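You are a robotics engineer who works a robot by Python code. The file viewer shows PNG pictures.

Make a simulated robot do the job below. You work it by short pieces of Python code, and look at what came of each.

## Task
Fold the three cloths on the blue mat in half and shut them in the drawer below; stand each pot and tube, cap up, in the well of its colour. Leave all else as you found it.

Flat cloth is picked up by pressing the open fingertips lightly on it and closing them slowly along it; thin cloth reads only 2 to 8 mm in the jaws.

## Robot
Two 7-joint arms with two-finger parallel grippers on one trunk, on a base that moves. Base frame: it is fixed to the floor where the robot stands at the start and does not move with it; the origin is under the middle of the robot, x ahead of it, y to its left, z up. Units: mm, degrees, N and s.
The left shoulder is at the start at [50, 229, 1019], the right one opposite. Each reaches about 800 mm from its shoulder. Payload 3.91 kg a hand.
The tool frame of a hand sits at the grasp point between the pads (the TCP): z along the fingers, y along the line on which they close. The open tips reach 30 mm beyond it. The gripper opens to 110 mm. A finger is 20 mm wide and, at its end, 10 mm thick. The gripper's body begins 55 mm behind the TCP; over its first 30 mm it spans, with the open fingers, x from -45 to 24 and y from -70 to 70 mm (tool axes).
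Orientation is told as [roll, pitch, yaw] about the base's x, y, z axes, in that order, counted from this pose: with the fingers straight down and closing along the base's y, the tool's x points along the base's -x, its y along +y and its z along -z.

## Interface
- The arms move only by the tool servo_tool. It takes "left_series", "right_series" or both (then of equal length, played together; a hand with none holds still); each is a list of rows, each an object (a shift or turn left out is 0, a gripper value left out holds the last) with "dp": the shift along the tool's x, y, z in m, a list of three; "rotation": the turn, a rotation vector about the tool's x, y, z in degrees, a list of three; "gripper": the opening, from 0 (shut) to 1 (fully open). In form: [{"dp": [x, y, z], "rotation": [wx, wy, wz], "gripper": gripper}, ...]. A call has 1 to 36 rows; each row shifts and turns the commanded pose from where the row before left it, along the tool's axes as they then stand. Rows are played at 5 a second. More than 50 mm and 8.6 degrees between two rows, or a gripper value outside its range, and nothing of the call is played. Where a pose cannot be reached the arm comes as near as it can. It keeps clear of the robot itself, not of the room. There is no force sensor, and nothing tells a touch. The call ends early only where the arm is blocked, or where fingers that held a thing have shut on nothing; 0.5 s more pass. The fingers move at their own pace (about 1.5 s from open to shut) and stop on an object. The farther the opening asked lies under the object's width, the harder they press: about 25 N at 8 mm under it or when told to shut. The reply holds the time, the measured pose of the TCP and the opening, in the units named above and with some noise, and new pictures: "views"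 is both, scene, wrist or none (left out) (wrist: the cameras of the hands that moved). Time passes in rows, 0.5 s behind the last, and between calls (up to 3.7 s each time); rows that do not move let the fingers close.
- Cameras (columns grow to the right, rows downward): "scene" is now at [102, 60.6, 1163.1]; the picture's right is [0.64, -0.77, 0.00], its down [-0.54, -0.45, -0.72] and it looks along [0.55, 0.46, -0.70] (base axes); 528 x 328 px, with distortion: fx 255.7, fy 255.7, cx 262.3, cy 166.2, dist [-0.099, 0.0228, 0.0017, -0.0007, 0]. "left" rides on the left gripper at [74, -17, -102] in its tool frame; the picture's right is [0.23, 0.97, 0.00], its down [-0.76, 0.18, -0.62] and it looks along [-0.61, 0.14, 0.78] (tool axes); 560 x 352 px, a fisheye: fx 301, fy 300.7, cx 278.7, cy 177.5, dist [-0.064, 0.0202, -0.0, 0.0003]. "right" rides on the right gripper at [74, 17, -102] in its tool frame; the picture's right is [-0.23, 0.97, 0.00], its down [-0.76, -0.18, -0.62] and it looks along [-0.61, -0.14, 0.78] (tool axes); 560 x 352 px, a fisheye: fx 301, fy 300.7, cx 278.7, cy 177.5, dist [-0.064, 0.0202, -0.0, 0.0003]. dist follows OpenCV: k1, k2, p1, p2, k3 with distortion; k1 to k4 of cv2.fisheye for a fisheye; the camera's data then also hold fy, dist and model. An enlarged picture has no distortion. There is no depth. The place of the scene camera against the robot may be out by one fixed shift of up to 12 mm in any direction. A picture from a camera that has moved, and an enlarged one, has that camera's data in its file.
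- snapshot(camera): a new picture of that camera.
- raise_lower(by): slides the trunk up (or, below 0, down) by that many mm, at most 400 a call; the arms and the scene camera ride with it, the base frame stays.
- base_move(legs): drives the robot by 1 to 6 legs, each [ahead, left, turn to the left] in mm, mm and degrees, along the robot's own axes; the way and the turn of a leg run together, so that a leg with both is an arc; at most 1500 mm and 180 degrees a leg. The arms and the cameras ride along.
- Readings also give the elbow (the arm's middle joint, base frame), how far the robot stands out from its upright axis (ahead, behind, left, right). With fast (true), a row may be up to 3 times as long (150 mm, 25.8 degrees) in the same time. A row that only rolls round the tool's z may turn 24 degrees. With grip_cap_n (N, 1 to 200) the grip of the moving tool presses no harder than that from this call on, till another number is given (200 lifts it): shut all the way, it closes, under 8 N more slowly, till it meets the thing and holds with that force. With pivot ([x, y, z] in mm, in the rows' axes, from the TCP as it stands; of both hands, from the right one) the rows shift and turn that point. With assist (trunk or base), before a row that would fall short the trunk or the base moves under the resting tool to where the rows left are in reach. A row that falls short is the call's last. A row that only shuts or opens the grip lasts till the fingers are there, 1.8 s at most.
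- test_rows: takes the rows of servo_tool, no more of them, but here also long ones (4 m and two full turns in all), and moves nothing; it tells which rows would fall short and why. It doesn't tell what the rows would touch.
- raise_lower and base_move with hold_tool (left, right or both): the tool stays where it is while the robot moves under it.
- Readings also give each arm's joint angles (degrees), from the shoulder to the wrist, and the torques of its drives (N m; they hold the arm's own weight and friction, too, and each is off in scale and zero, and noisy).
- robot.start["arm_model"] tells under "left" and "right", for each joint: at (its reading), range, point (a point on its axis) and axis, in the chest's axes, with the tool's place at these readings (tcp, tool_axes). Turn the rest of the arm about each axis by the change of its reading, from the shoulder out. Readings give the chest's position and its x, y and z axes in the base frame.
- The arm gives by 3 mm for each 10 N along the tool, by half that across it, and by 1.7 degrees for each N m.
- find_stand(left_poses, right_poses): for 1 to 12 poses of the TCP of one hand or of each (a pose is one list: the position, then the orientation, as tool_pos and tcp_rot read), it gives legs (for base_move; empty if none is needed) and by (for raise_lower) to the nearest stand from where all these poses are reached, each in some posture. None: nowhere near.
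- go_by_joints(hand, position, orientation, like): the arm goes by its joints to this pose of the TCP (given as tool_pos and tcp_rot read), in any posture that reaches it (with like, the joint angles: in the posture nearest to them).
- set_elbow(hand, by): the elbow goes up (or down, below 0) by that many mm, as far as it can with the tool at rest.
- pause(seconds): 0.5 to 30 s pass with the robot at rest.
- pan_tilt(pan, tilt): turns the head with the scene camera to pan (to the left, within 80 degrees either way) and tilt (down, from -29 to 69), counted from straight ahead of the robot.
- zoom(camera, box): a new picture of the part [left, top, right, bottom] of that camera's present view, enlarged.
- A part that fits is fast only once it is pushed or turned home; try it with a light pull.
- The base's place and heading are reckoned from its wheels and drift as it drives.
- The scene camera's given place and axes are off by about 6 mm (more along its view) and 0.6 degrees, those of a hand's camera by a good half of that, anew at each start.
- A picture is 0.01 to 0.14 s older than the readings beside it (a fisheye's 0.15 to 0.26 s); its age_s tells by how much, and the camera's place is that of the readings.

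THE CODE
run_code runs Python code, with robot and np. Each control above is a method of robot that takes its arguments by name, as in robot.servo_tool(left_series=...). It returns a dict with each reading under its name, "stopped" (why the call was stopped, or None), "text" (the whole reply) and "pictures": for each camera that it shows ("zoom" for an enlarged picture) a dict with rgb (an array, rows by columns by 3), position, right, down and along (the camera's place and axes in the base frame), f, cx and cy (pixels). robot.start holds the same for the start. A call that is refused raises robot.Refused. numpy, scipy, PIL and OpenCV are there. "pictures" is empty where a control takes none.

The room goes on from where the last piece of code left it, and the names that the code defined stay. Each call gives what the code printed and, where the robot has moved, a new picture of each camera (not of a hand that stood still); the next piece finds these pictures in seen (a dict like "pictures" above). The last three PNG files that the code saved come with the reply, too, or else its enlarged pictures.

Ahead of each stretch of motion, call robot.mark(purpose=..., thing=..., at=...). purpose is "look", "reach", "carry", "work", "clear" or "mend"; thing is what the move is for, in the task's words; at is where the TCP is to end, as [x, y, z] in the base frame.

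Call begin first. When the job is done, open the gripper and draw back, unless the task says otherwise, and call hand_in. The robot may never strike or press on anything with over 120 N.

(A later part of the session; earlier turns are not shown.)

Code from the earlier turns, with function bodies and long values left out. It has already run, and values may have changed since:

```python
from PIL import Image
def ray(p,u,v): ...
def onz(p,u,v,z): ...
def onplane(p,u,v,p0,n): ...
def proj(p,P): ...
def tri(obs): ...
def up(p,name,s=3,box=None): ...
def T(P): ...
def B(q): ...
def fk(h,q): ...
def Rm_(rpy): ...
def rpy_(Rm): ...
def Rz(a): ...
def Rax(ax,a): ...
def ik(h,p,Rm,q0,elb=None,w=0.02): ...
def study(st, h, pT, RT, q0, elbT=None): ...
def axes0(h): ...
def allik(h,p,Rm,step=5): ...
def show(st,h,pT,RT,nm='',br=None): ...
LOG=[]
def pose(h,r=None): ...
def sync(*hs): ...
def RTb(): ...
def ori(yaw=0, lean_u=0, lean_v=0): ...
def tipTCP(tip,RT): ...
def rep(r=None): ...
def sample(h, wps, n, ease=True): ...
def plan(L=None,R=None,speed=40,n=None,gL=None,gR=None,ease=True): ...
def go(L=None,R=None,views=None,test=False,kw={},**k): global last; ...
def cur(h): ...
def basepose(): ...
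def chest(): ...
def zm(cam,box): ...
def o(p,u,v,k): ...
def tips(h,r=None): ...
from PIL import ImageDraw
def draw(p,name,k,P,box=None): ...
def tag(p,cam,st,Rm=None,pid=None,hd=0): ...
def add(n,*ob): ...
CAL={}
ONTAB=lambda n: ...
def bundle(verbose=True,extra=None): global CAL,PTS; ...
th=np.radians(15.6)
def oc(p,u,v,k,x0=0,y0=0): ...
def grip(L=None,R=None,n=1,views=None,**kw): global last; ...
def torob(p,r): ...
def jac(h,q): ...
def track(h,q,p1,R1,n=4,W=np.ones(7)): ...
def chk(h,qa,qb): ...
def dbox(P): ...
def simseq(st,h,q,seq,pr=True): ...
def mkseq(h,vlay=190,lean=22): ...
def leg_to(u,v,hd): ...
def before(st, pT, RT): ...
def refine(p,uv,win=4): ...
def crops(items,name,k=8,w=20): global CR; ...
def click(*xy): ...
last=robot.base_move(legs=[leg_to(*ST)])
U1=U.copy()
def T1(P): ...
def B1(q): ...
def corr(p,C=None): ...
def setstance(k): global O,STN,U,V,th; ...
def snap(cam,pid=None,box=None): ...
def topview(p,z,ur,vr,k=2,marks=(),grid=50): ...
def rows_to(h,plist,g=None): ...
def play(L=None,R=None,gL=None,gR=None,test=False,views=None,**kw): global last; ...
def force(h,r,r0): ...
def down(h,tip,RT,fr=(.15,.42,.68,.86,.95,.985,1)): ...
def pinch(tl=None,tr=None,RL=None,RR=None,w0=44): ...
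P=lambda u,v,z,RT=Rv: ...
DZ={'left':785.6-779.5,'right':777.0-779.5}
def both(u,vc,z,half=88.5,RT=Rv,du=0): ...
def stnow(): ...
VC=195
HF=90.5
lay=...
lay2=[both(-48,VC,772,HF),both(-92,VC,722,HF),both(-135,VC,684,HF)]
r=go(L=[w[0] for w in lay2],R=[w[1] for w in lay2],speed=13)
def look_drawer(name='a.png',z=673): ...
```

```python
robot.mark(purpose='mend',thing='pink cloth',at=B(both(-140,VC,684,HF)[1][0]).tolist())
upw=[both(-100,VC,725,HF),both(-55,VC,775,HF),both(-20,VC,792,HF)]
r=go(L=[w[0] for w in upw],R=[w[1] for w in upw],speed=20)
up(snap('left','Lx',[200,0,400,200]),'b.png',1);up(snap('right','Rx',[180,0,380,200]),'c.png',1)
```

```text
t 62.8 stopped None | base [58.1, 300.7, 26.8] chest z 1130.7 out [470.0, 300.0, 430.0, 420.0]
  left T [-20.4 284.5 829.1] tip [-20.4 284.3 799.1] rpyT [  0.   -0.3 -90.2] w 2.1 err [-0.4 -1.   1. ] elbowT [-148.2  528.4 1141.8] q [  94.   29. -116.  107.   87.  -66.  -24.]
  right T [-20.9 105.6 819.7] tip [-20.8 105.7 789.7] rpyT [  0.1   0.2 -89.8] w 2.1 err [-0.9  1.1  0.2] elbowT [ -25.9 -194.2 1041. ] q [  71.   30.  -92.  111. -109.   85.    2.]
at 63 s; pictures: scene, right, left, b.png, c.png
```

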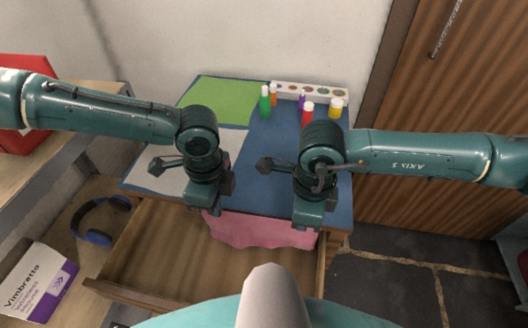

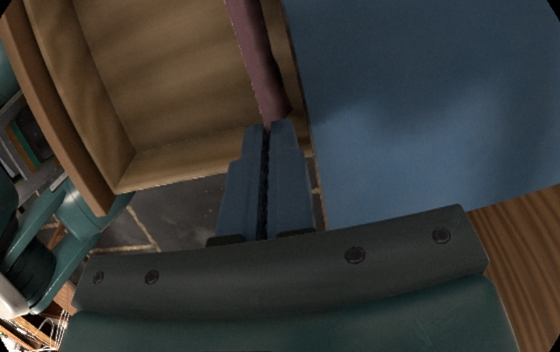

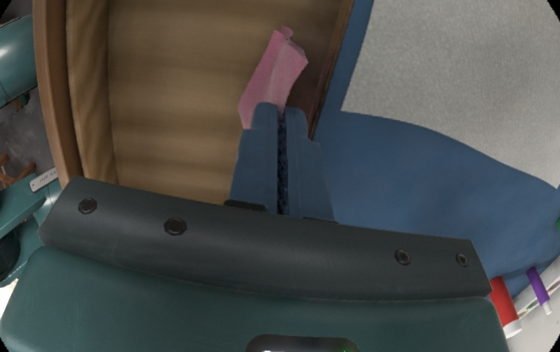

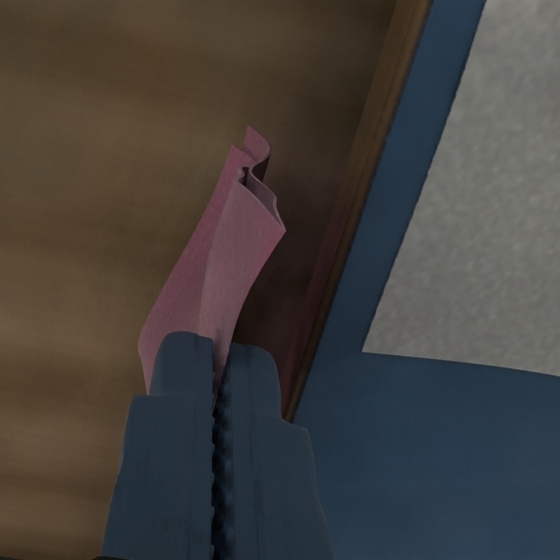

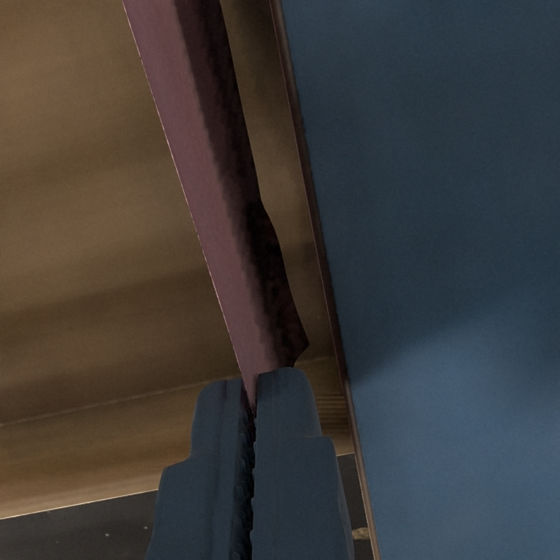

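```python
Za=snap('scene',None,[190,185,340,275]);up(Za,'a.png',3)
```

```text
at 64 s; pictures: a.png
```

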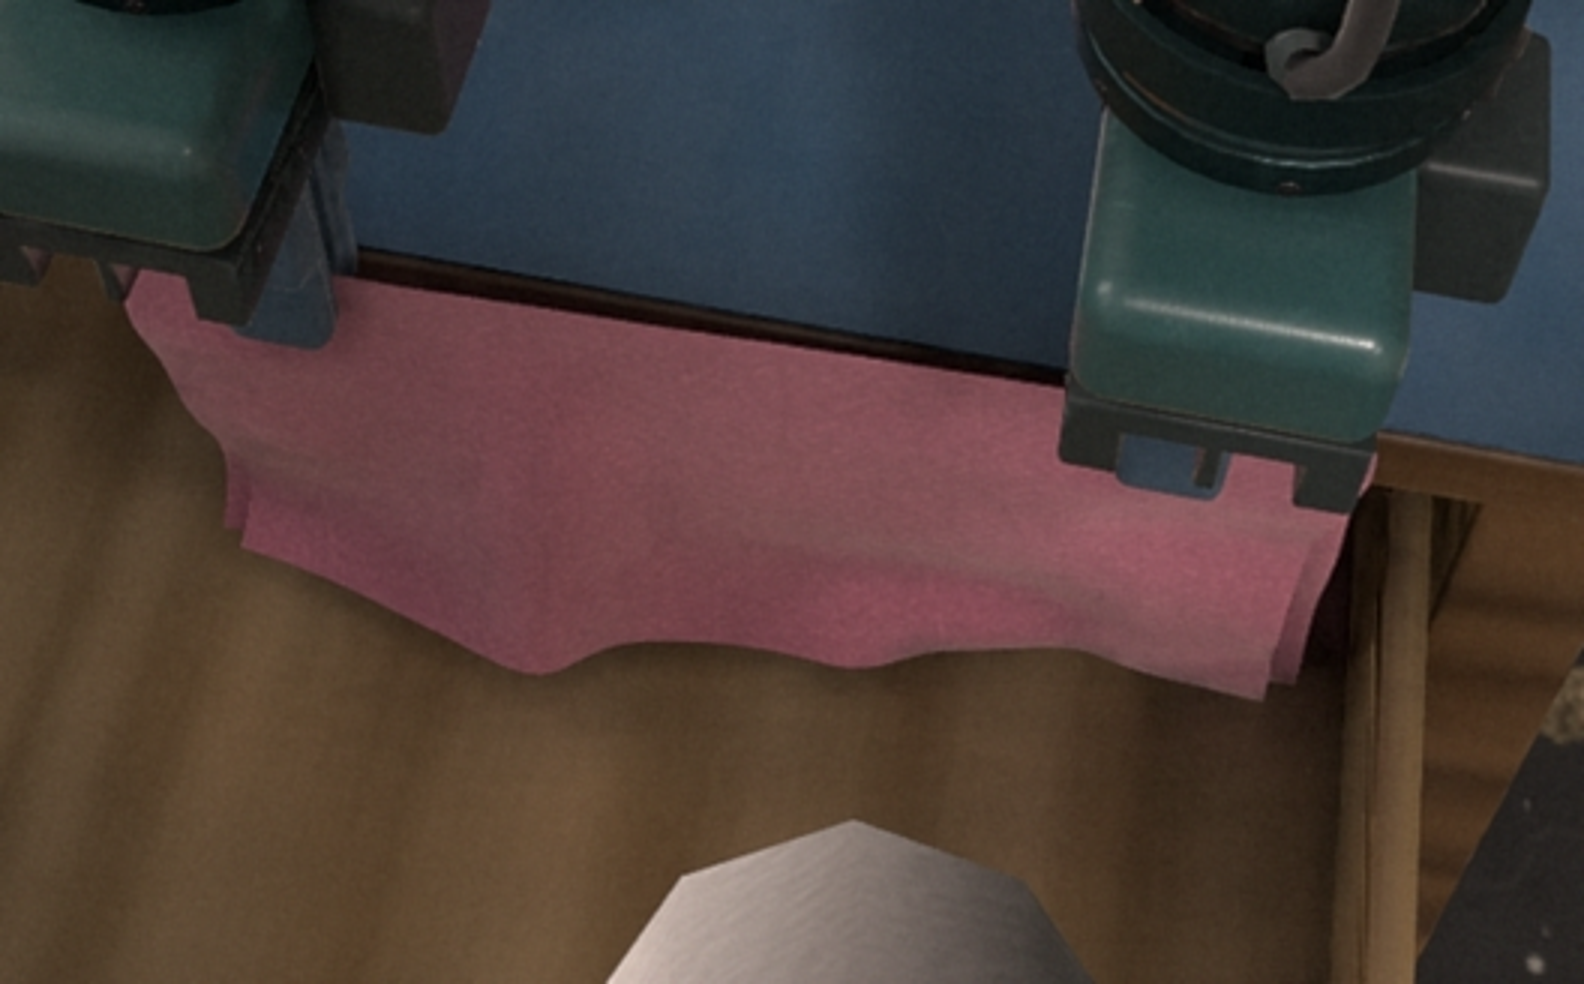

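```python
Lz=snap('left','Lx',[200,0,400,200])
X,e=tri([o(corr(Za),243,547,3),(corr(Lz),232,144)]);print(T1(X),e)
X,e=tri([o(corr(Za),226,528,3),(corr(Lz),248,126)]);print(T1(X),e)
print(T1(onplane(*o(corr(Za),1265,698,3),B1([-20,0,0]),U1)),T1(onz(*o(corr(Za),540,674,3),675)))
```

```text
[-21.8 311.  674.8] [3.1, 3.1]
[-17.7 317.  673.9] [2.9, 2.9]
[-20.   74.3 688.7] [-40.9 235.8 675. ]
at 64 s; pictures: 083_zoom.png
```

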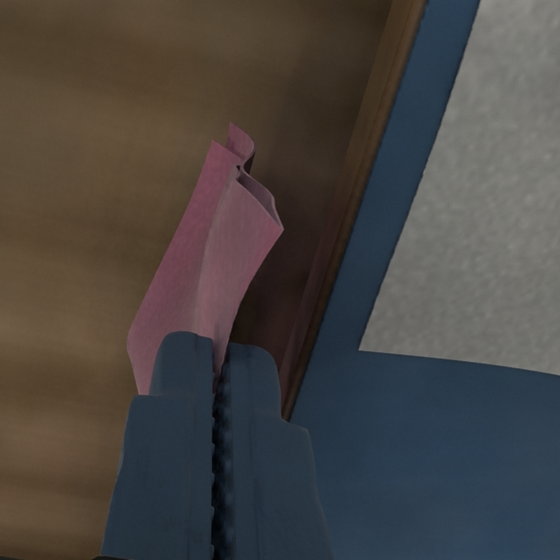

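```python
sw=[both(-42,VC,779,HF),both(-66,VC,767,HF),both(-92,VC,747,HF),both(-118,VC,717,HF),both(-141,VC,684,HF)]
r=go(L=[w[0] for w in sw],R=[w[1] for w in sw],speed=16)
_=look_drawer()
up(snap('left','Lx',[250,20,450,230]),'b.png',1);up(snap('right','Rx',[230,0,470,190]),'c.png',1)
```

```text
t 67.2 stopped None | base [58.2, 300.7, 26.8] chest z 1129.1 out [380.0, 300.0, 450.0, 410.0]
  left T [-141.4  284.4  721.3] tip [-141.4  284.3  691.3] rpyT [  0.1  -0.1 -90.1] w 2.1 err [-0.4 -1.1  1.2] elbowT [-168.9  542.5 1063.1] q [  78.   33. -124.  120.   58.  -62.   -2.]
  right T [-140.4  105.2  712.4] tip [-140.3  105.3  682.4] rpyT [  0.1   0.2 -89.8] w 2.1 err [0.6 0.7 0.9] elbowT [ -53.9 -175.9  968.1] q [  57.   25. -105.  117. -131.   80.   20.]
at 67 s; pictures: scene, right, left, a.png, b.png, c.png
```

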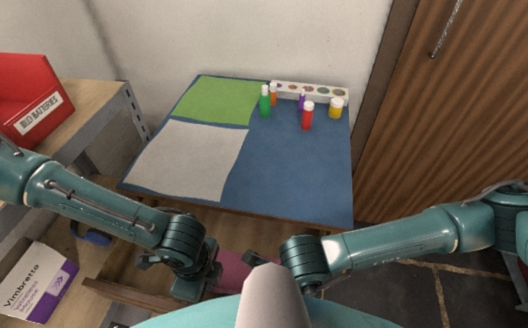

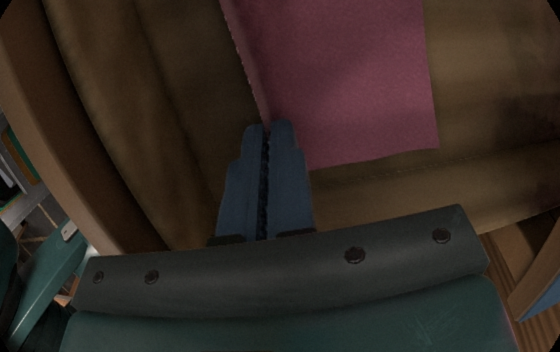

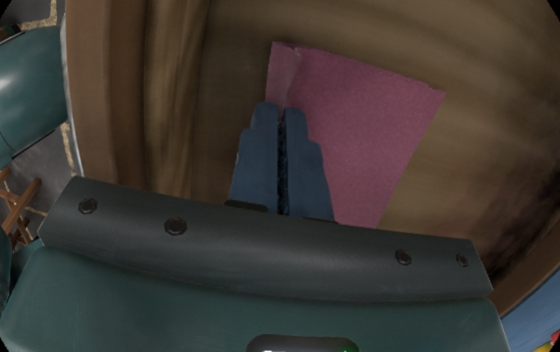

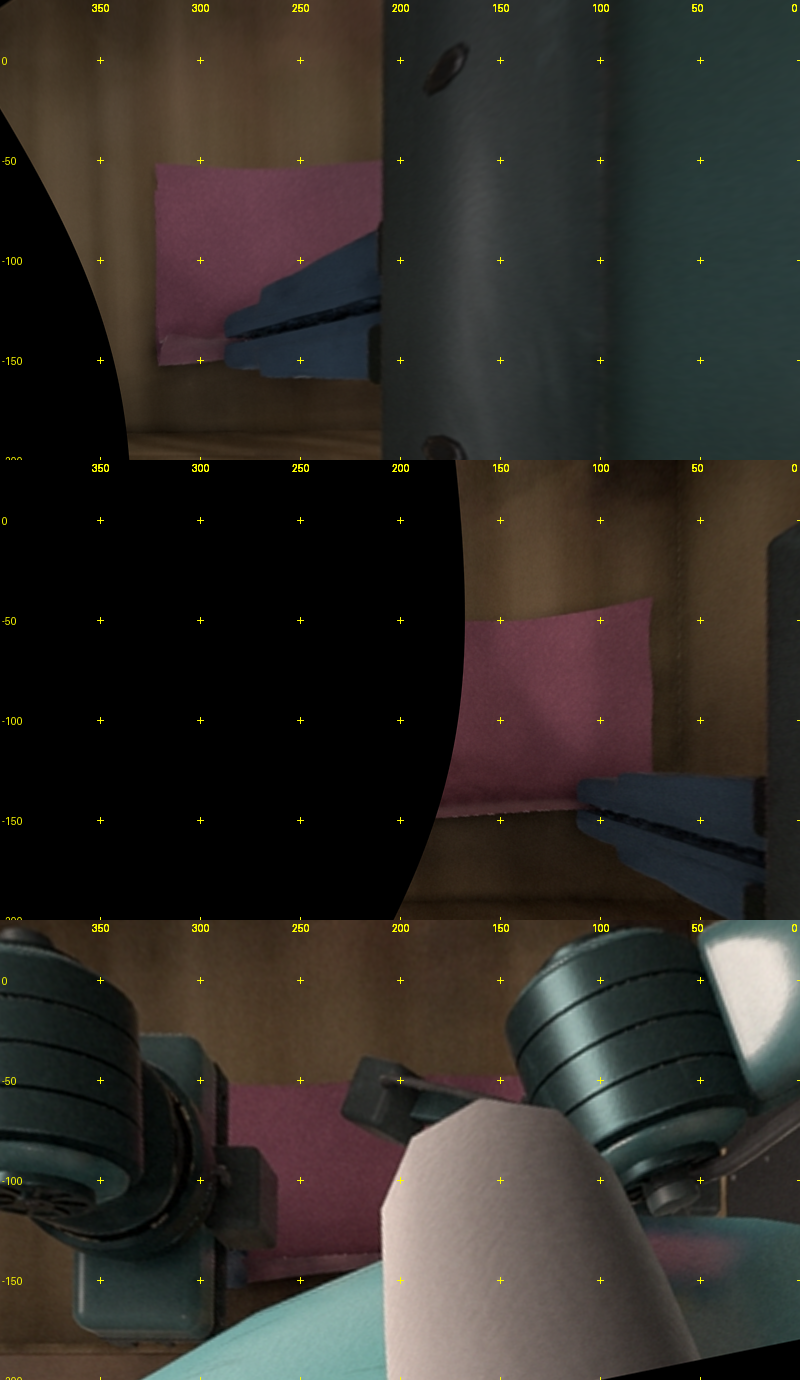

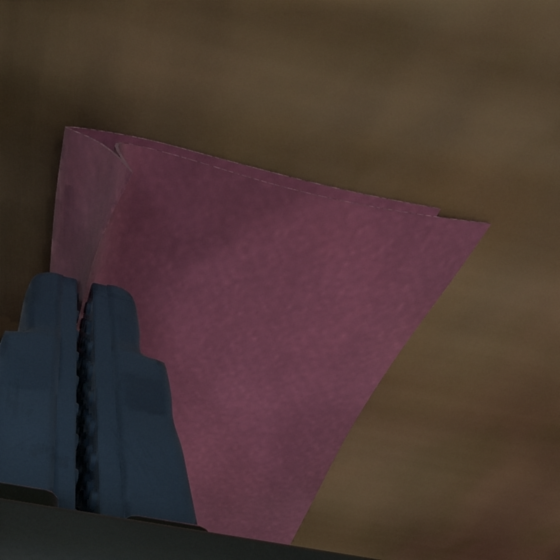

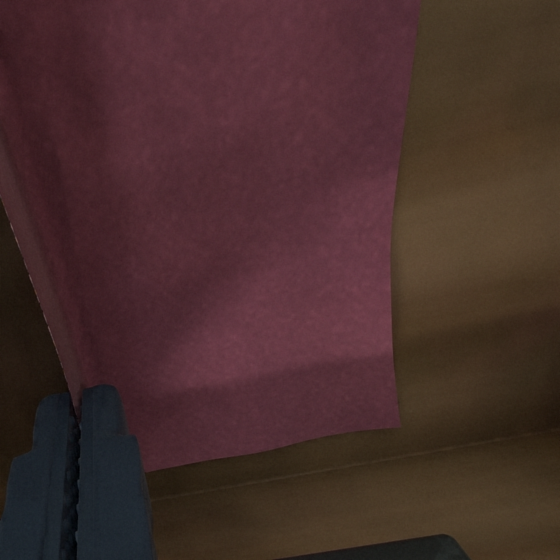

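```python
c,Rc=chest();p,Rm=pose('left')
for sw_,q,e in allik('left',Rc.T@(p-c),Rc.T@Rm,5):
    if q[5]<0 and q[1]<90 and sw_>=95: E=T(Rc@e+c);print(sw_,np.round(q),np.round(E),dbox(E))
```

```text
95 [  70.   37. -115.  120.   55.  -68.   -7.] [-193.  556. 1031.] (np.float64(56.481688460373675), 'gbin')
100 [  74.   35. -120.  120.   57.  -65.   -5.] [-180.  550. 1048.] (np.float64(62.59711299514393), 'gbin')
105 [  79.   32. -125.  120.   58.  -61.   -2.] [-168.  542. 1065.] (np.float64(72.25412652259799), 'gbin')
110 [  83.   30. -130.  120.   59.  -57.    1.] [-156.  532. 1081.] (np.float64(84.98171991712812), 'gbin')
115 [  86.   27. -134.  120.   60.  -54.    3.] [-145.  521. 1097.] (np.float64(101.56436859953469), 'gbin')
120 [  90.   24. -138.  120.   60.  -50.    6.] [-135.  509. 1112.] (np.float64(120.74284361796337), 'gbin')
125 [  93.   21. -142.  120.   61.  -46.    9.] [-126.  494. 1126.] (np.float64(141.35061500829252), 'gbin')
130 [  95.   17. -145.  120.   61.  -42.   12.] [-118.  479. 1140.] (np.float64(159.57393870687338), 'rbin')
at 67 s; pictures: none, as the robot has not moved
```

```python
robot.mark(purpose='clear',thing='pink cloth',at=B(both(-150,VC,770,HF)[1][0]).tolist())
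last=robot.set_elbow(hand='left',by=35);rep()
def release(u,vc,z,hf):
    seq=[both(u-4,vc,z,hf),both(u-10,vc,z,hf),both(u-11,vc,z+1,hf),both(u-15,vc,z+10,hf),both(u-16,vc,z+26,hf),both(u-10,vc,z+55,hf),both(u+4,vc,z+82,hf),both(u+12,vc,z+92,hf)]
    g=[20,20,20,None,None,None,None,None]
    simseq(stnow(),'left',last['left_joint angles'],[(str(i),*w[0]) for i,w in enumerate(seq) if i in(2,4,7)])
    return play(L=[w[0] for w in seq],R=[w[1] for w in seq],gL=g,gR=g)
r=release(-141,VC,684,HF)
_=look_drawer()
```

```text
t 68.2 stopped None | base [58.1, 300.7, 26.8] chest z 1129.2 out [390.0, 300.0, 430.0, 410.0]
  left T [-141.1  284.3  721.2] tip [-141.   284.2  691.2] rpyT [  0.2  -0.2 -90.1] w 2.1 err [-0.1 -1.2  1.1] elbowT [-147.1  523.7 1093. ] q [  86.   28. -133.  120.   59.  -54.    3.]
  right T [-140.9  105.3  711.8] tip [-140.8  105.4  681.8] rpyT [  0.1   0.2 -89.7] w 2.1 err [0.1 0.8 0.3] elbowT [ -54.8 -175.5  967.1] q [  57.   25. -105.  117. -131.   80.   20.]
  2        [  85.   28. -134.  122.   58.  -55.    5.] elb [-149.  526. 1091.] clr (29, 'gbin') lim 13 D 333 err 0
  4        [  88.   30. -133.  126.   60.  -57.    5.] elb [-152.  532. 1108.] clr (27, 'gbin') lim 13 D 313 err 0
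  7        [  99.   32. -128.  128.   74.  -60.   -3.] elb [-159.  540. 1159.] clr (29, 'gbin') lim 15 D 302 err 0
t 70.4 stopped None | base [58.1, 300.7, 26.8] chest z 1129.5 out [380.0, 300.0, 460.0, 410.0]
  left T [-128.9  285.2  812.8] tip [-128.9  285.1  782.8] rpyT [  0.1  -0.2 -90.1] w 19.9 err [ 0.1 -0.3  0.7] elbowT [-171.5  555.5 1128. ] q [  92.   36. -120.  128.   72.  -66.   -5.]
  right T [-128.9  104.2  804.2] tip [-128.9  104.3  774.2] rpyT [  0.1   0.2 -90.2] w 19.9 err [ 0.1 -0.3  0.7] elbowT [ -34.6 -181.3 1008. ] q [  65.   27.  -96.  127. -119.   89.   22.]
at 70 s; pictures: scene, right, left, a.png
```

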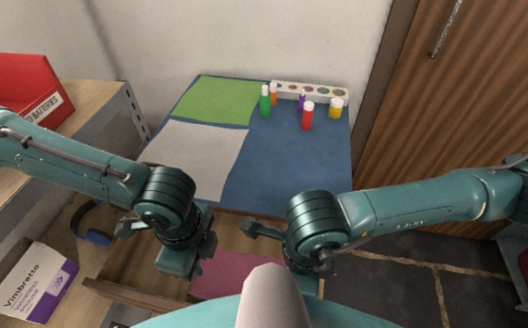

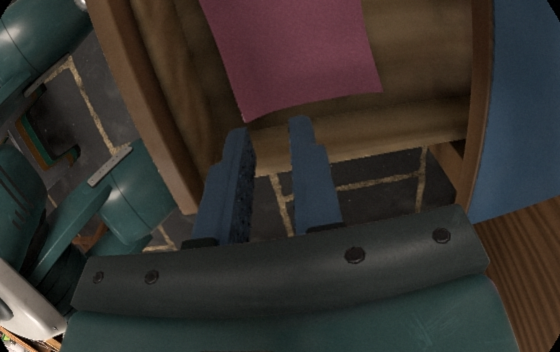

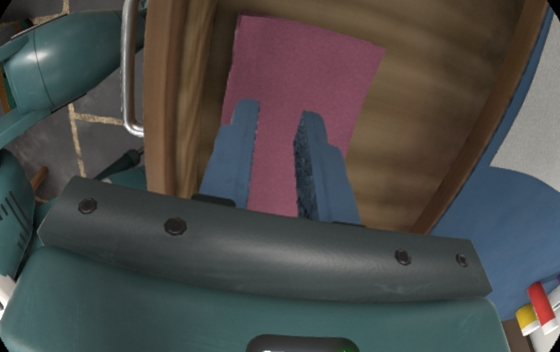

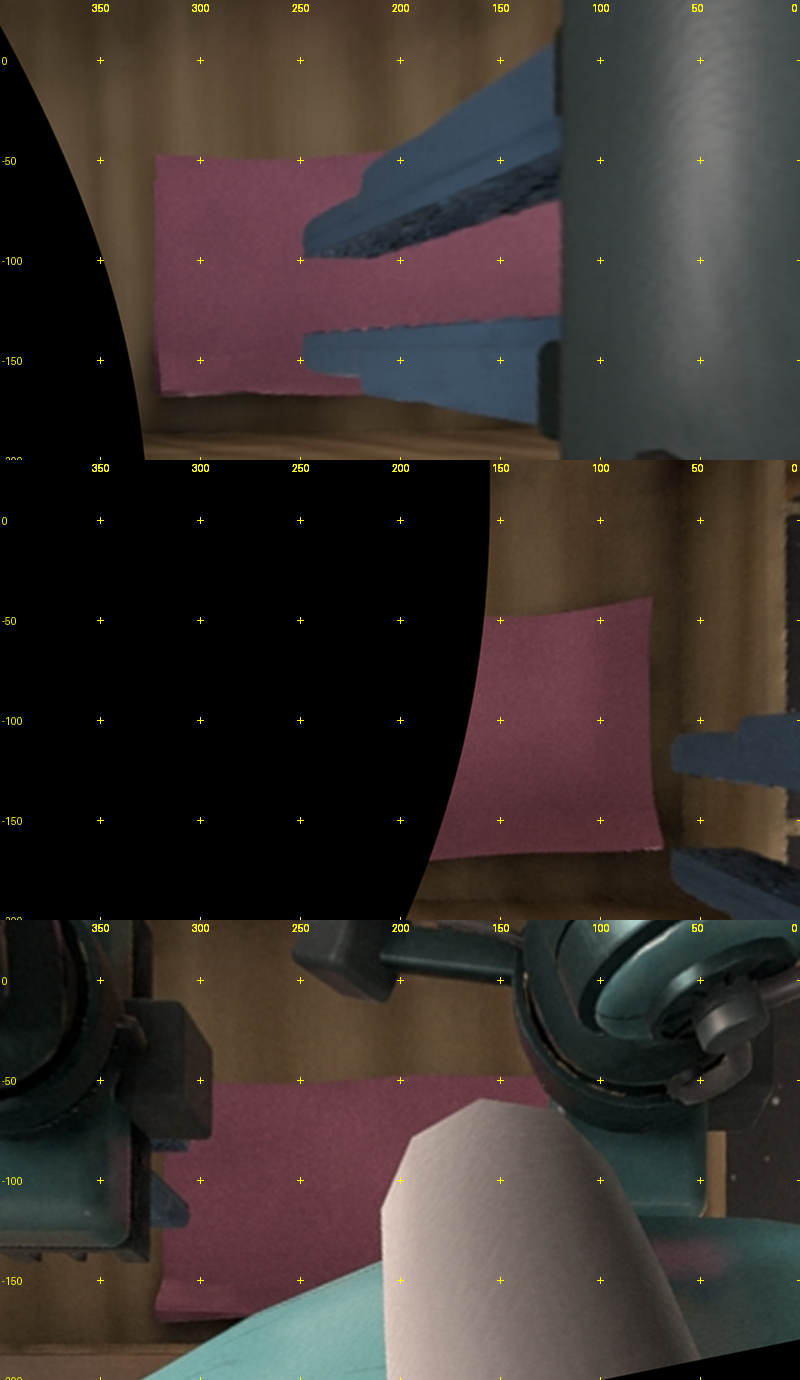

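```python
def hp(h,u,v,z,lean=0,lu=0,yaw=-90):
    RT=ori(yaw,lu,-lean);return (tipTCP((u,v,z+DZ[h]+10*abs(np.sin(np.radians(lean)))),RT),RT)
Lw=[hp('left',-70,300,818,6),hp('left',60,420,830,19),hp('left',138.5,498,812,22)]
Rw=[hp('right',-70,120,818,7),hp('right',60,242,830,21),hp('right',135.5,322,812,24)]
simseq(stnow(),'left',last['left_joint angles'],[(str(i),*w) for i,w in enumerate(Lw+[hp('left',138.5,498,779,22)])])
simseq(stnow(),'right',last['right_joint angles'],[(str(i),*w) for i,w in enumerate(Rw+[hp('right',135.5,322,779,24)])])
t=go(L=Lw+[hp('left',138.5,498,779,22)],R=Rw+[hp('right',135.5,322,779,24)],test=True,gL=48,gR=48)
# check the camera housing model against a picture
rr=LOG[-1];Zs=snap('scene',None,[90,170,350,328])
im=Image.fromarray(Zs['rgb'].astype(np.uint8)).resize((1584,984),Image.BICUBIC);d=ImageDraw.Draw(im)
for h,sy in(('left',-17),('right',17)):
    p,Rm=pose(h);c=p+Rm@[82,sy,-112]+[0,0,-DZ[h]];q=corr(Zs);uv=(proj(q,c)+.5)*3;rad=23*q['f']/((c-q['position'])@q['along'])*3
    d.ellipse([uv[0]-rad,uv[1]-rad,uv[0]+rad,uv[1]+rad],outline=(255,255,0))
im.save('a.png')
```

```text
0        [  98.   32. -116.  119.   84.  -73.  -14.] elb [-159.  539. 1161.] clr (20, 'gbin') lim 17 D 344 err 0
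  1        [ 100.   29. -120.   89.   86.  -80.  -41.] elb [-150.  527. 1168.] clr (51, 'gbin') lim 27 D 464 err 0
  2        [  93.   23. -120.   59.   87.  -77.  -62.] elb [-129.  499. 1136.] clr (34, 'shelf') lim 27 D 550 err 0
  3        [  89.   21. -120.   56.   86.  -74.  -62.] elb [-125.  492. 1116.] clr (20, 'shelf') lim 27 D 557 err 0
  0        [  70.   32.  -89.  123. -111.   84.   11.] elb [ -31. -205. 1036.] clr (355, 'shelf') lim 18 D 327 err 0
  1        [  71.   18.  -81.   88. -104.   71.  -12.] elb [ -16. -128. 1033.] clr (277, 'shelf') lim 26 D 468 err 0
  2        [ 72.  -3. -78.  48. -99.  66. -32.] elb [ -28.  -19. 1037.] clr (204, 'shelf') lim 20 D 573 err 0
  3        [  69.   -4.  -79.   44. -100.   63.  -35.] elb [ -35.  -11. 1023.] clr (202, 'shelf') lim 19 D 580 err 0
every row is in reach
at 70 s; pictures: scene, a.png
```

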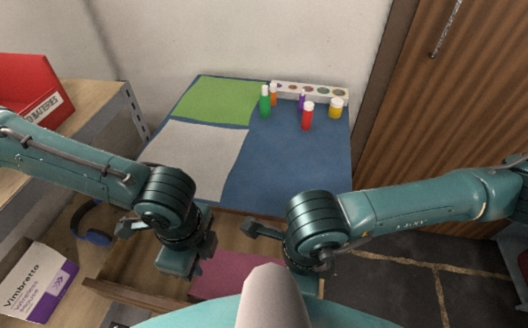

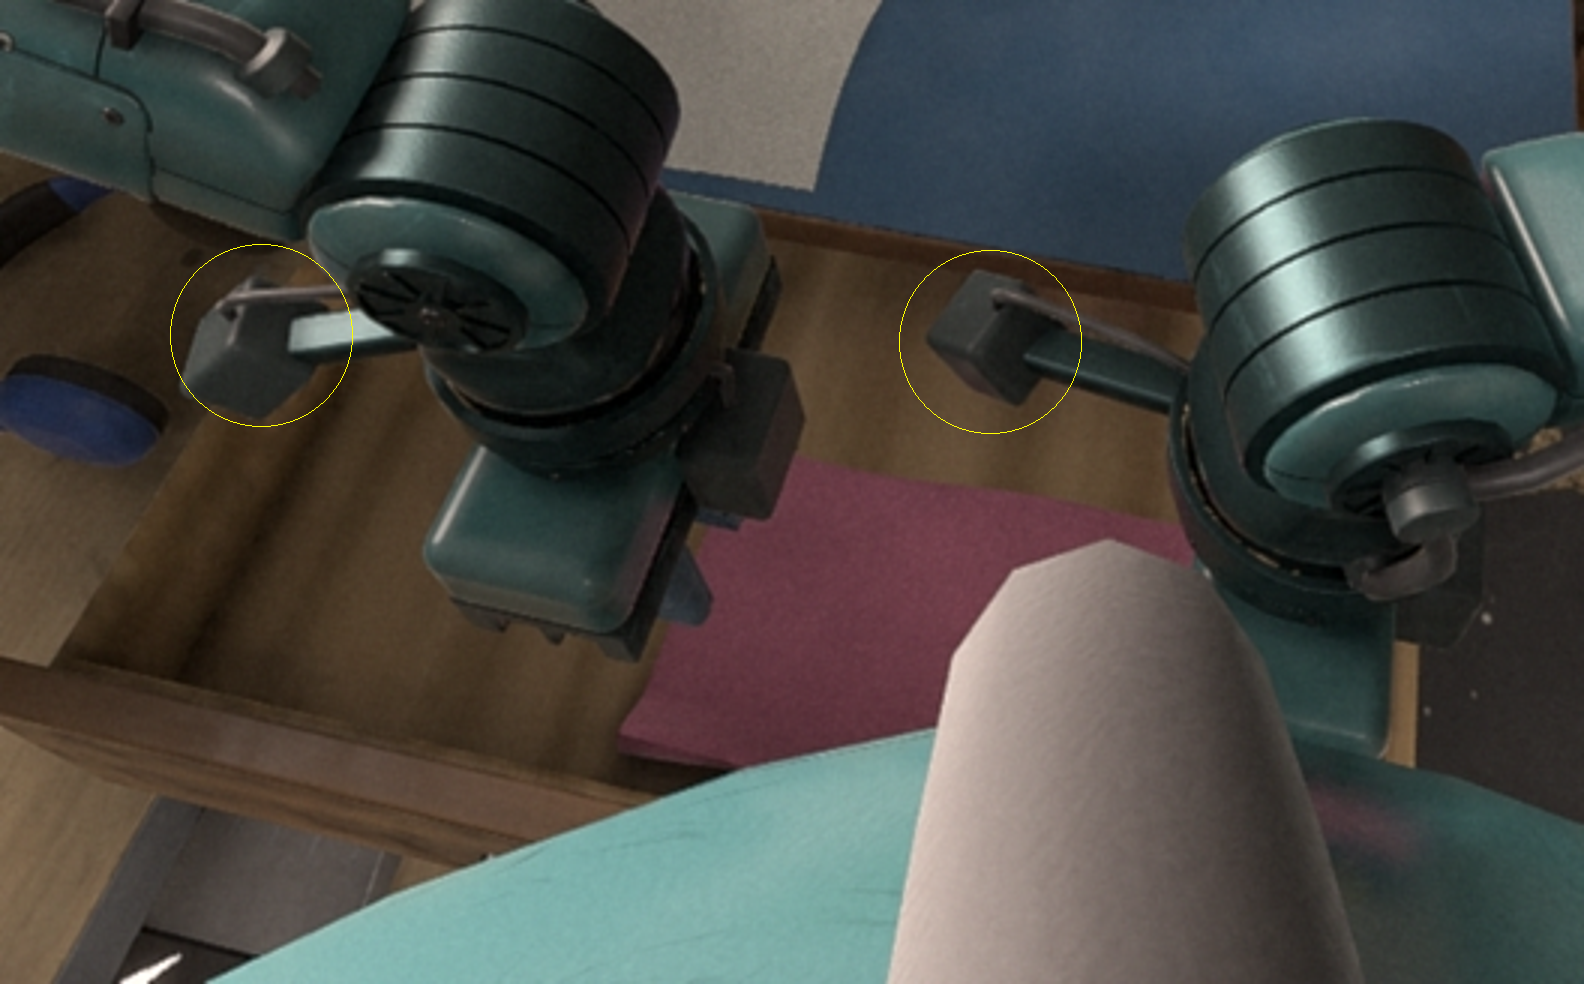

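```python
Lw[0]=hp('left',-75,287,816,8);Rw[0]=hp('right',-75,107,816,9)
robot.mark(purpose='reach',thing='grey cloth',at=B(hp('right',135.5,322,775,24)[0]).tolist())
r=go(L=Lw,R=Rw,gL=48,gR=48,speed=36)
Lx=snap('left','Lx');Rx=snap('right','Rx');Sx=snap('scene',None,[100,60,370,240])
im=Image.new('RGB',(1800,620))
for i,p in enumerate((Lx,Rx,Sx)): im.paste(topview(p,779.5,(-10,300),(270,570),2),(600*i,0))
im.save('a.png')
```

```text
t 73.6 stopped None | base [58.1, 300.6, 26.8] chest z 1129.2 out [660.0, 300.0, 410.0, 300.0]
  left T [138.1 486.9 850.8] tip [138.1 498.  822.9] rpyT [ -0.1  21.7 -89.9] w 48.1 err [-0.4  0.1  1.1] elbowT [-130.1  500.4 1134. ] q [  93.   23. -119.   59.   87.  -77.  -62.]
  right T [135.1 310.2 841.2] tip [135.2 322.3 813.8] rpyT [  0.2  23.8 -89.8] w 48.1 err [-0.4  0.4  0.2] elbowT [ -27.   -18.  1038.9] q [ 72.  -3. -79.  48. -98.  66. -32.]
at 74 s; pictures: scene, right, left, a.png
```

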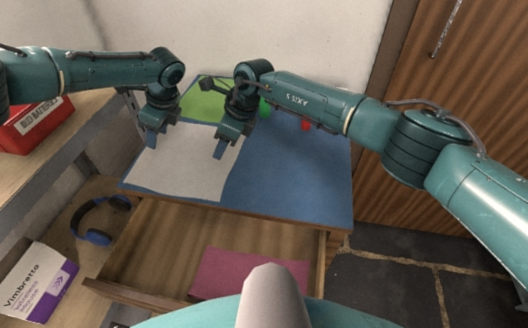

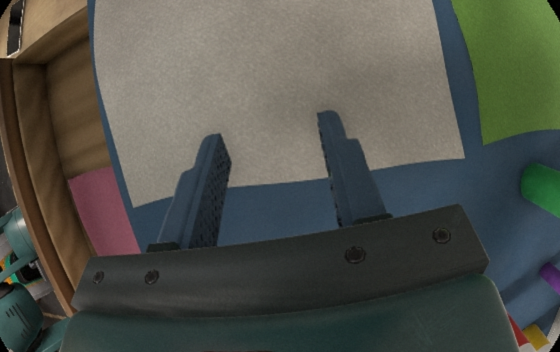

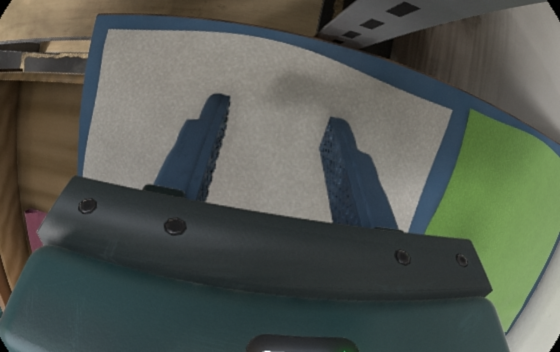

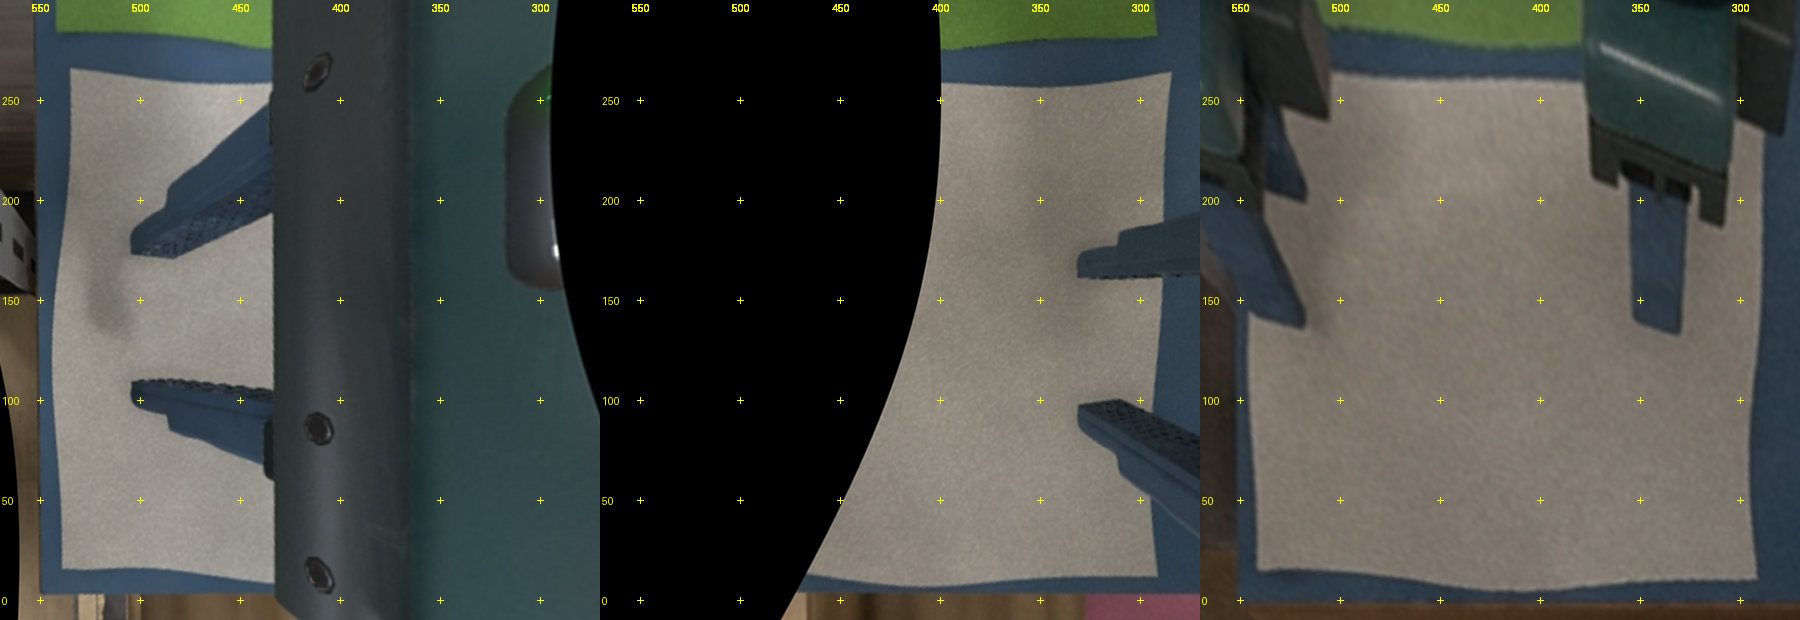

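```python
def tipof(w): return w[0]+30*w[1][:,2]
r0=last
wl=hp('left',138.5,499,775.3,22);wr=hp('right',135.5,326,775.3,24)
fr=(.3,.62,.84,.95,1)
play(L=down('left',tipof(wl),wl[1],fr),R=down('right',tipof(wr),wr[1],fr))
for h in('left','right'): print(h,force(h,last,r0))
```

```text
t 74.8 stopped None | base [58.2, 300.7, 26.8] chest z 1128.4 out [660.0, 300.0, 400.0, 300.0]
  left T [138.2 487.  816.7] tip [138.1 498.1 788.8] rpyT [  0.1  21.8 -89.7] w 47.9 err [-0.3 -0.8  3.7] elbowT [-124.9  492.7 1115.2] q [  89.   21. -120.   56.   87.  -74.  -62.]
  right T [136.2 313.8 808. ] tip [136.4 326.  780.6] rpyT [  0.4  24.  -89.8] w 47.9 err [0.7 0.  3.7] elbowT [ -36.1   -6.5 1024.9] q [ 70.  -5. -80.  43. -99.  63. -36.]
left [-2.5 -1.2  7.7]
right [ 2.  -0.9  5.6]
at 75 s; pictures: scene, right, left
```

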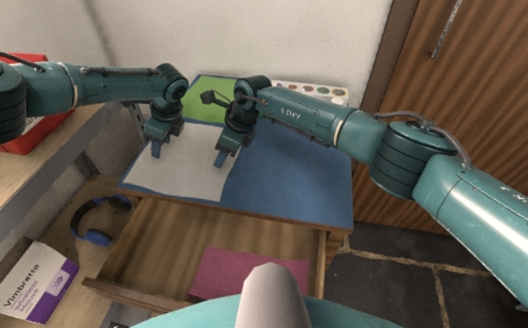

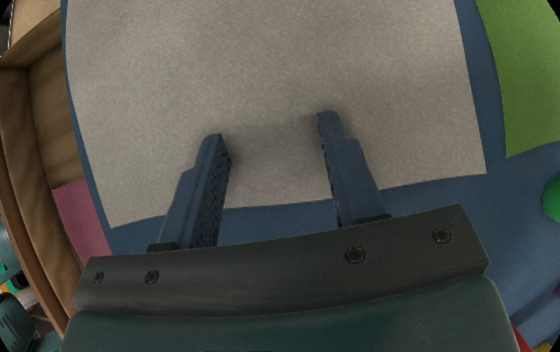

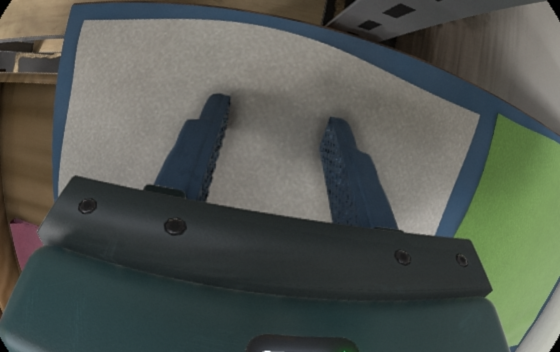

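```python
wl=hp('left',138.5,499,774.5,22);wr=hp('right',135.3,326,774.2,24)
robot.mark(purpose='work',thing='grey cloth',at=B(wr[0]).tolist())
r=pinch(tipof(wl),tipof(wr),wl[1],wr[1],48)
up(snap('scene',None,[110,100,270,210]),'a.png',2)
```

```text
t 79.8 stopped None | base [58.2, 300.7, 26.8] chest z 1128.2 out [660.0, 300.0, 400.0, 300.0]
  left T [138.9 487.1 816.7] tip [139.  498.4 788.9] rpyT [  0.3  22.2 -89.8] w 1.9 err [ 0.4 -0.7  4.5] elbowT [-124.2  491.5 1115.1] q [  89.   21. -120.   56.   86.  -74.  -62.]
  right T [135.2 314.4 808.1] tip [135.3 326.8 780.8] rpyT [  0.2  24.3 -90.1] w 1.9 err [-0.1  0.6  4.9] elbowT [ -36.1   -6.5 1024.9] q [ 70.  -5. -80.  43. -99.  63. -36.]
at 80 s; pictures: scene, right, left, a.png
```

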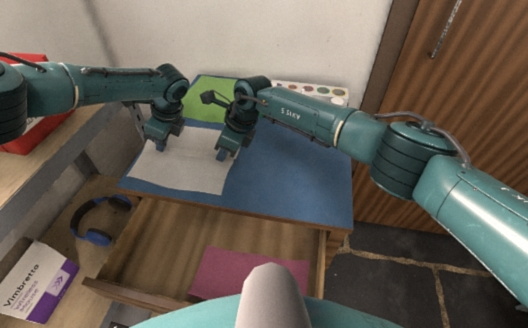

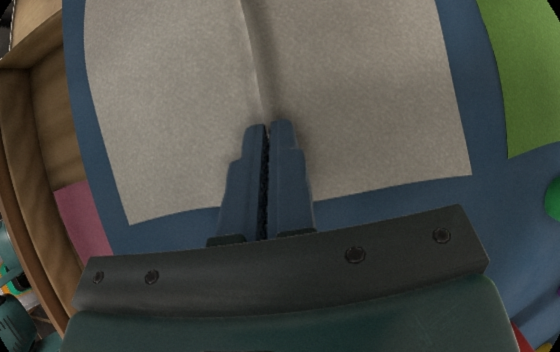

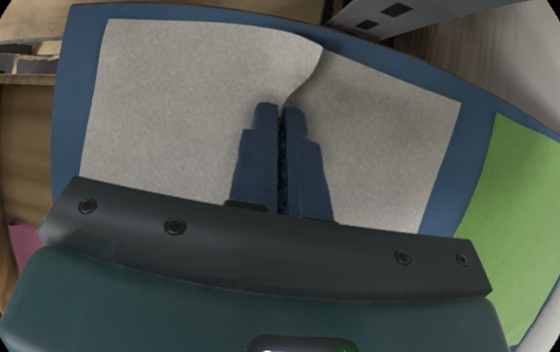

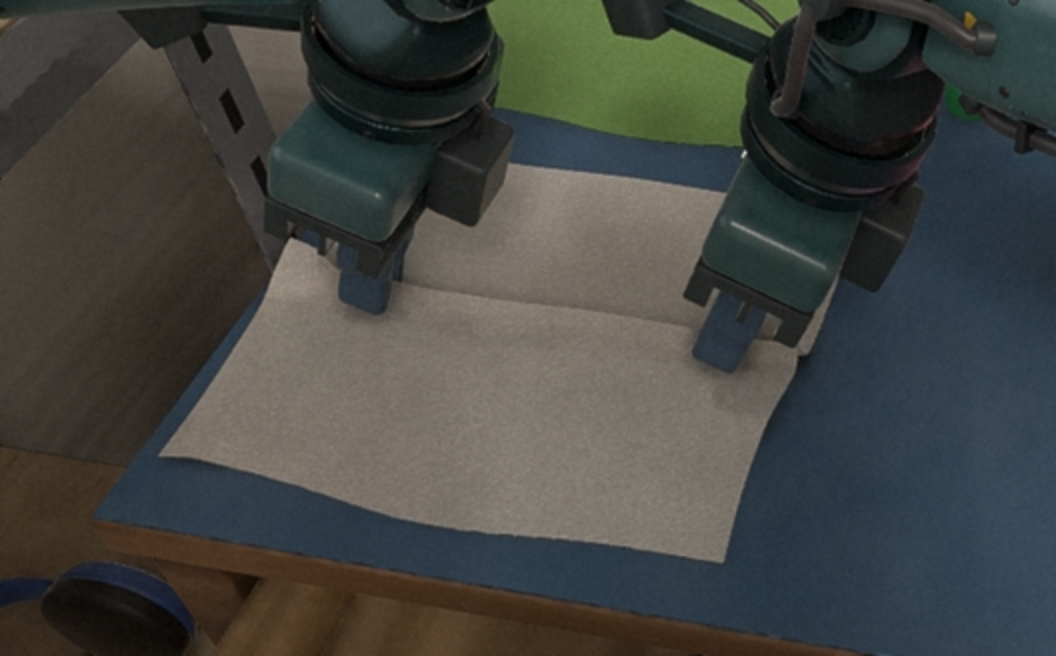

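```python
def bl(u,vc,z,hf=87.5,du=0,lL=22,lR=24): return hp('left',u+du,vc+hf,z,lL),hp('right',u-du,vc-hf,z,lR)
def gob(ws,test=False,**k): return go(L=[w[0] for w in ws],R=[w[1] for w in ws],test=test,**k)
def simb(ws):
    simseq(stnow(),'left',last['left_joint angles'],[(str(i),*w[0]) for i,w in enumerate(ws)])
    simseq(stnow(),'right',last['right_joint angles'],[(str(i),*w[1]) for i,w in enumerate(ws)])
VG=250
w1=[bl(136,411,815,86.5,1.5),bl(122,398,885,87,0),bl(70,330,908)]
w2=[bl(-10,262,908),bl(-34,VG,902)]
w3=[bl(-34,VG,850),bl(-20,VG,797)]
w4=[bl(-42,VG,783),bl(-66,VG,771),bl(-92,VG,751),bl(-118,VG,721),bl(-141,VG,688)]
simb(w1+w2+w3+w4+[bl(-157,VG,715),bl(-130,VG,780)])
t=gob(w1+w2+w3+w4,test=True,speed=30)
```

```text
0        [  94.   23. -120.   59.   87.  -77.  -62.] elb [-130.  499. 1136.] clr (22, 'shelf') lim 27 D 550 err 0
  1        [ 102.   26. -118.   69.   89.  -84.  -59.] elb [-145.  515. 1179.] clr (46, 'shelf') lim 28 D 524 err 0
  2        [ 107.   27. -117.   88.   91.  -88.  -44.] elb [-154.  518. 1205.] clr (84, 'gbin') lim 27 D 468 err 0
  3        [ 110.   26. -115.  107.   94.  -90.  -25.] elb [-154.  513. 1218.] clr (99, 'gbin') lim 25 D 395 err 0
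  4        [ 110.   26. -115.  112.   94.  -90.  -20.] elb [-154.  511. 1218.] clr (112, 'gbin') lim 25 D 375 err 0
  5        [ 104.   24. -119.  111.   88.  -86.  -17.] elb [-141.  506. 1191.] clr (98, 'gbin') lim 26 D 380 err 0
  6        [  98.   21. -122.  104.   83.  -81.  -18.] elb [-128.  493. 1159.] clr (91, 'gbin') lim 25 D 405 err 0
  7        [  97.   22. -123.  108.   81.  -80.  -13.] elb [-130.  497. 1152.] clr (84, 'gbin') lim 24 D 389 err 0
  8        [  96.   23. -125.  113.   78.  -80.   -9.] elb [-131.  500. 1146.] clr (78, 'gbin') lim 22 D 372 err 0
  9        [  93.   23. -127.  116.   74.  -79.   -4.] elb [-131.  501. 1133.] clr (71, 'gbin') lim 20 D 358 err 0
  10       [  89.   22. -130.  117.   69.  -77.    1.] elb [-130.  498. 1111.] clr (66, 'gbin') lim 17 D 351 err 0
  11       [  84.   21. -133.  117.   63.  -76.    6.] elb [-130.  493. 1085.] clr (66, 'gbin') lim 14 D 353 err 0
  12       [  87.   23. -132.  123.   64.  -79.    8.] elb [-132.  500. 1101.] clr (61, 'gbin') lim 14 D 325 err 0
  13       [  97.   25. -126.  126.   75.  -82.    2.] elb [-139.  512. 1149.] clr (61, 'gbin') lim 16 D 312 err 0
  0        [ 73.  -3. -79.  48. -98.  66. -32.] elb [ -28.  -17. 1041.] clr (198, 'shelf') lim 18 D 573 err 0
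  1        [ 78.   3. -77.  61. -97.  73. -24.] elb [ -13.  -46. 1069.] clr (206, 'shelf') lim 21 D 546 err 0
  2        [ 78.  19. -77.  89. -97.  75. -12.] elb [  -8. -134. 1069.] clr (246, 'shelf') lim 29 D 463 err 0
  3        [  75.   34.  -77.  116. -100.   76.    1.] elb [ -26. -211. 1063.] clr (317, 'shelf') lim 28 D 359 err 0
  4        [  74.   36.  -77.  122. -101.   75.    4.] elb [ -32. -224. 1059.] clr (372, 'shelf') lim 22 D 332 err 0
  5        [  68.   36.  -81.  120. -108.   71.    2.] elb [ -41. -227. 1034.] clr (367, 'shelf') lim 22 D 340 err 0
  6        [  63.   36.  -85.  114. -113.   65.   -2.] elb [ -49. -226. 1013.] clr (362, 'shelf') lim 25 D 367 err 0
  7        [  61.   36.  -86.  117. -117.   64.    1.] elb [ -54. -227. 1003.] clr (361, 'shelf') lim 27 D 355 err 0
  8        [  59.   36.  -88.  119. -122.   64.    5.] elb [ -59. -227.  993.] clr (361, 'shelf') lim 25 D 342 err 0
  9        [  55.   35.  -90.  121. -128.   64.    9.] elb [ -67. -226.  978.] clr (361, 'shelf') lim 23 D 334 err 0
  10       [  51.   34.  -93.  121. -136.   62.   12.] elb [ -79. -223.  958.] clr (361, 'shelf') lim 23 D 335 err 0
  11       [  46.   33.  -96.  119. -143.   60.   14.] elb [ -93. -220.  938.] clr (361, 'shelf') lim 21 D 344 err 0
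  12       [  47.   33.  -95.  125. -143.   65.   17.] elb [ -91. -219.  941.] clr (361, 'shelf') lim 19 D 318 err 0
  13       [  55.   34.  -89.  130. -131.   71.   16.] elb [ -67. -221.  974.] clr (361, 'shelf') lim 14 D 295 err 0
every row is in reach
at 80 s; pictures: scene
```

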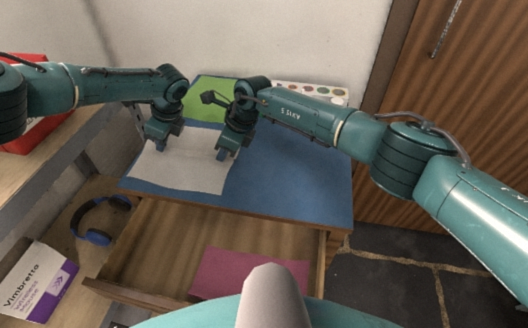

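```python
robot.mark(purpose='carry',thing='grey cloth',at=B(w4[-1][1][0]).tolist())
r=gob(w1+w2,speed=19)
up(snap('scene',None,[130,130,340,270]),'a.png',2)
```

```text
t 84.3 stopped None | base [58.2, 300.7, 26.8] chest z 1129.8 out [460.0, 300.0, 410.0, 460.0]
  left T [-33.5 324.6 941.5] tip [-33.4 335.7 913.6] rpyT [  0.3  21.7 -89.8] w 1.7 err [ 0.5 -1.6  1.8] elbowT [-152.9  510.9 1220.8] q [ 110.   26. -115.  112.   94.  -90.  -19.]
  right T [-34.4 151.5 931.9] tip [-34.4 163.9 904.6] rpyT [  0.2  24.4 -89.8] w 1.9 err [-0.4  1.2  0.9] elbowT [ -31.4 -224.8 1060.1] q [  74.   36.  -77.  122. -102.   75.    4.]
at 84 s; pictures: scene, right, left, a.png
```

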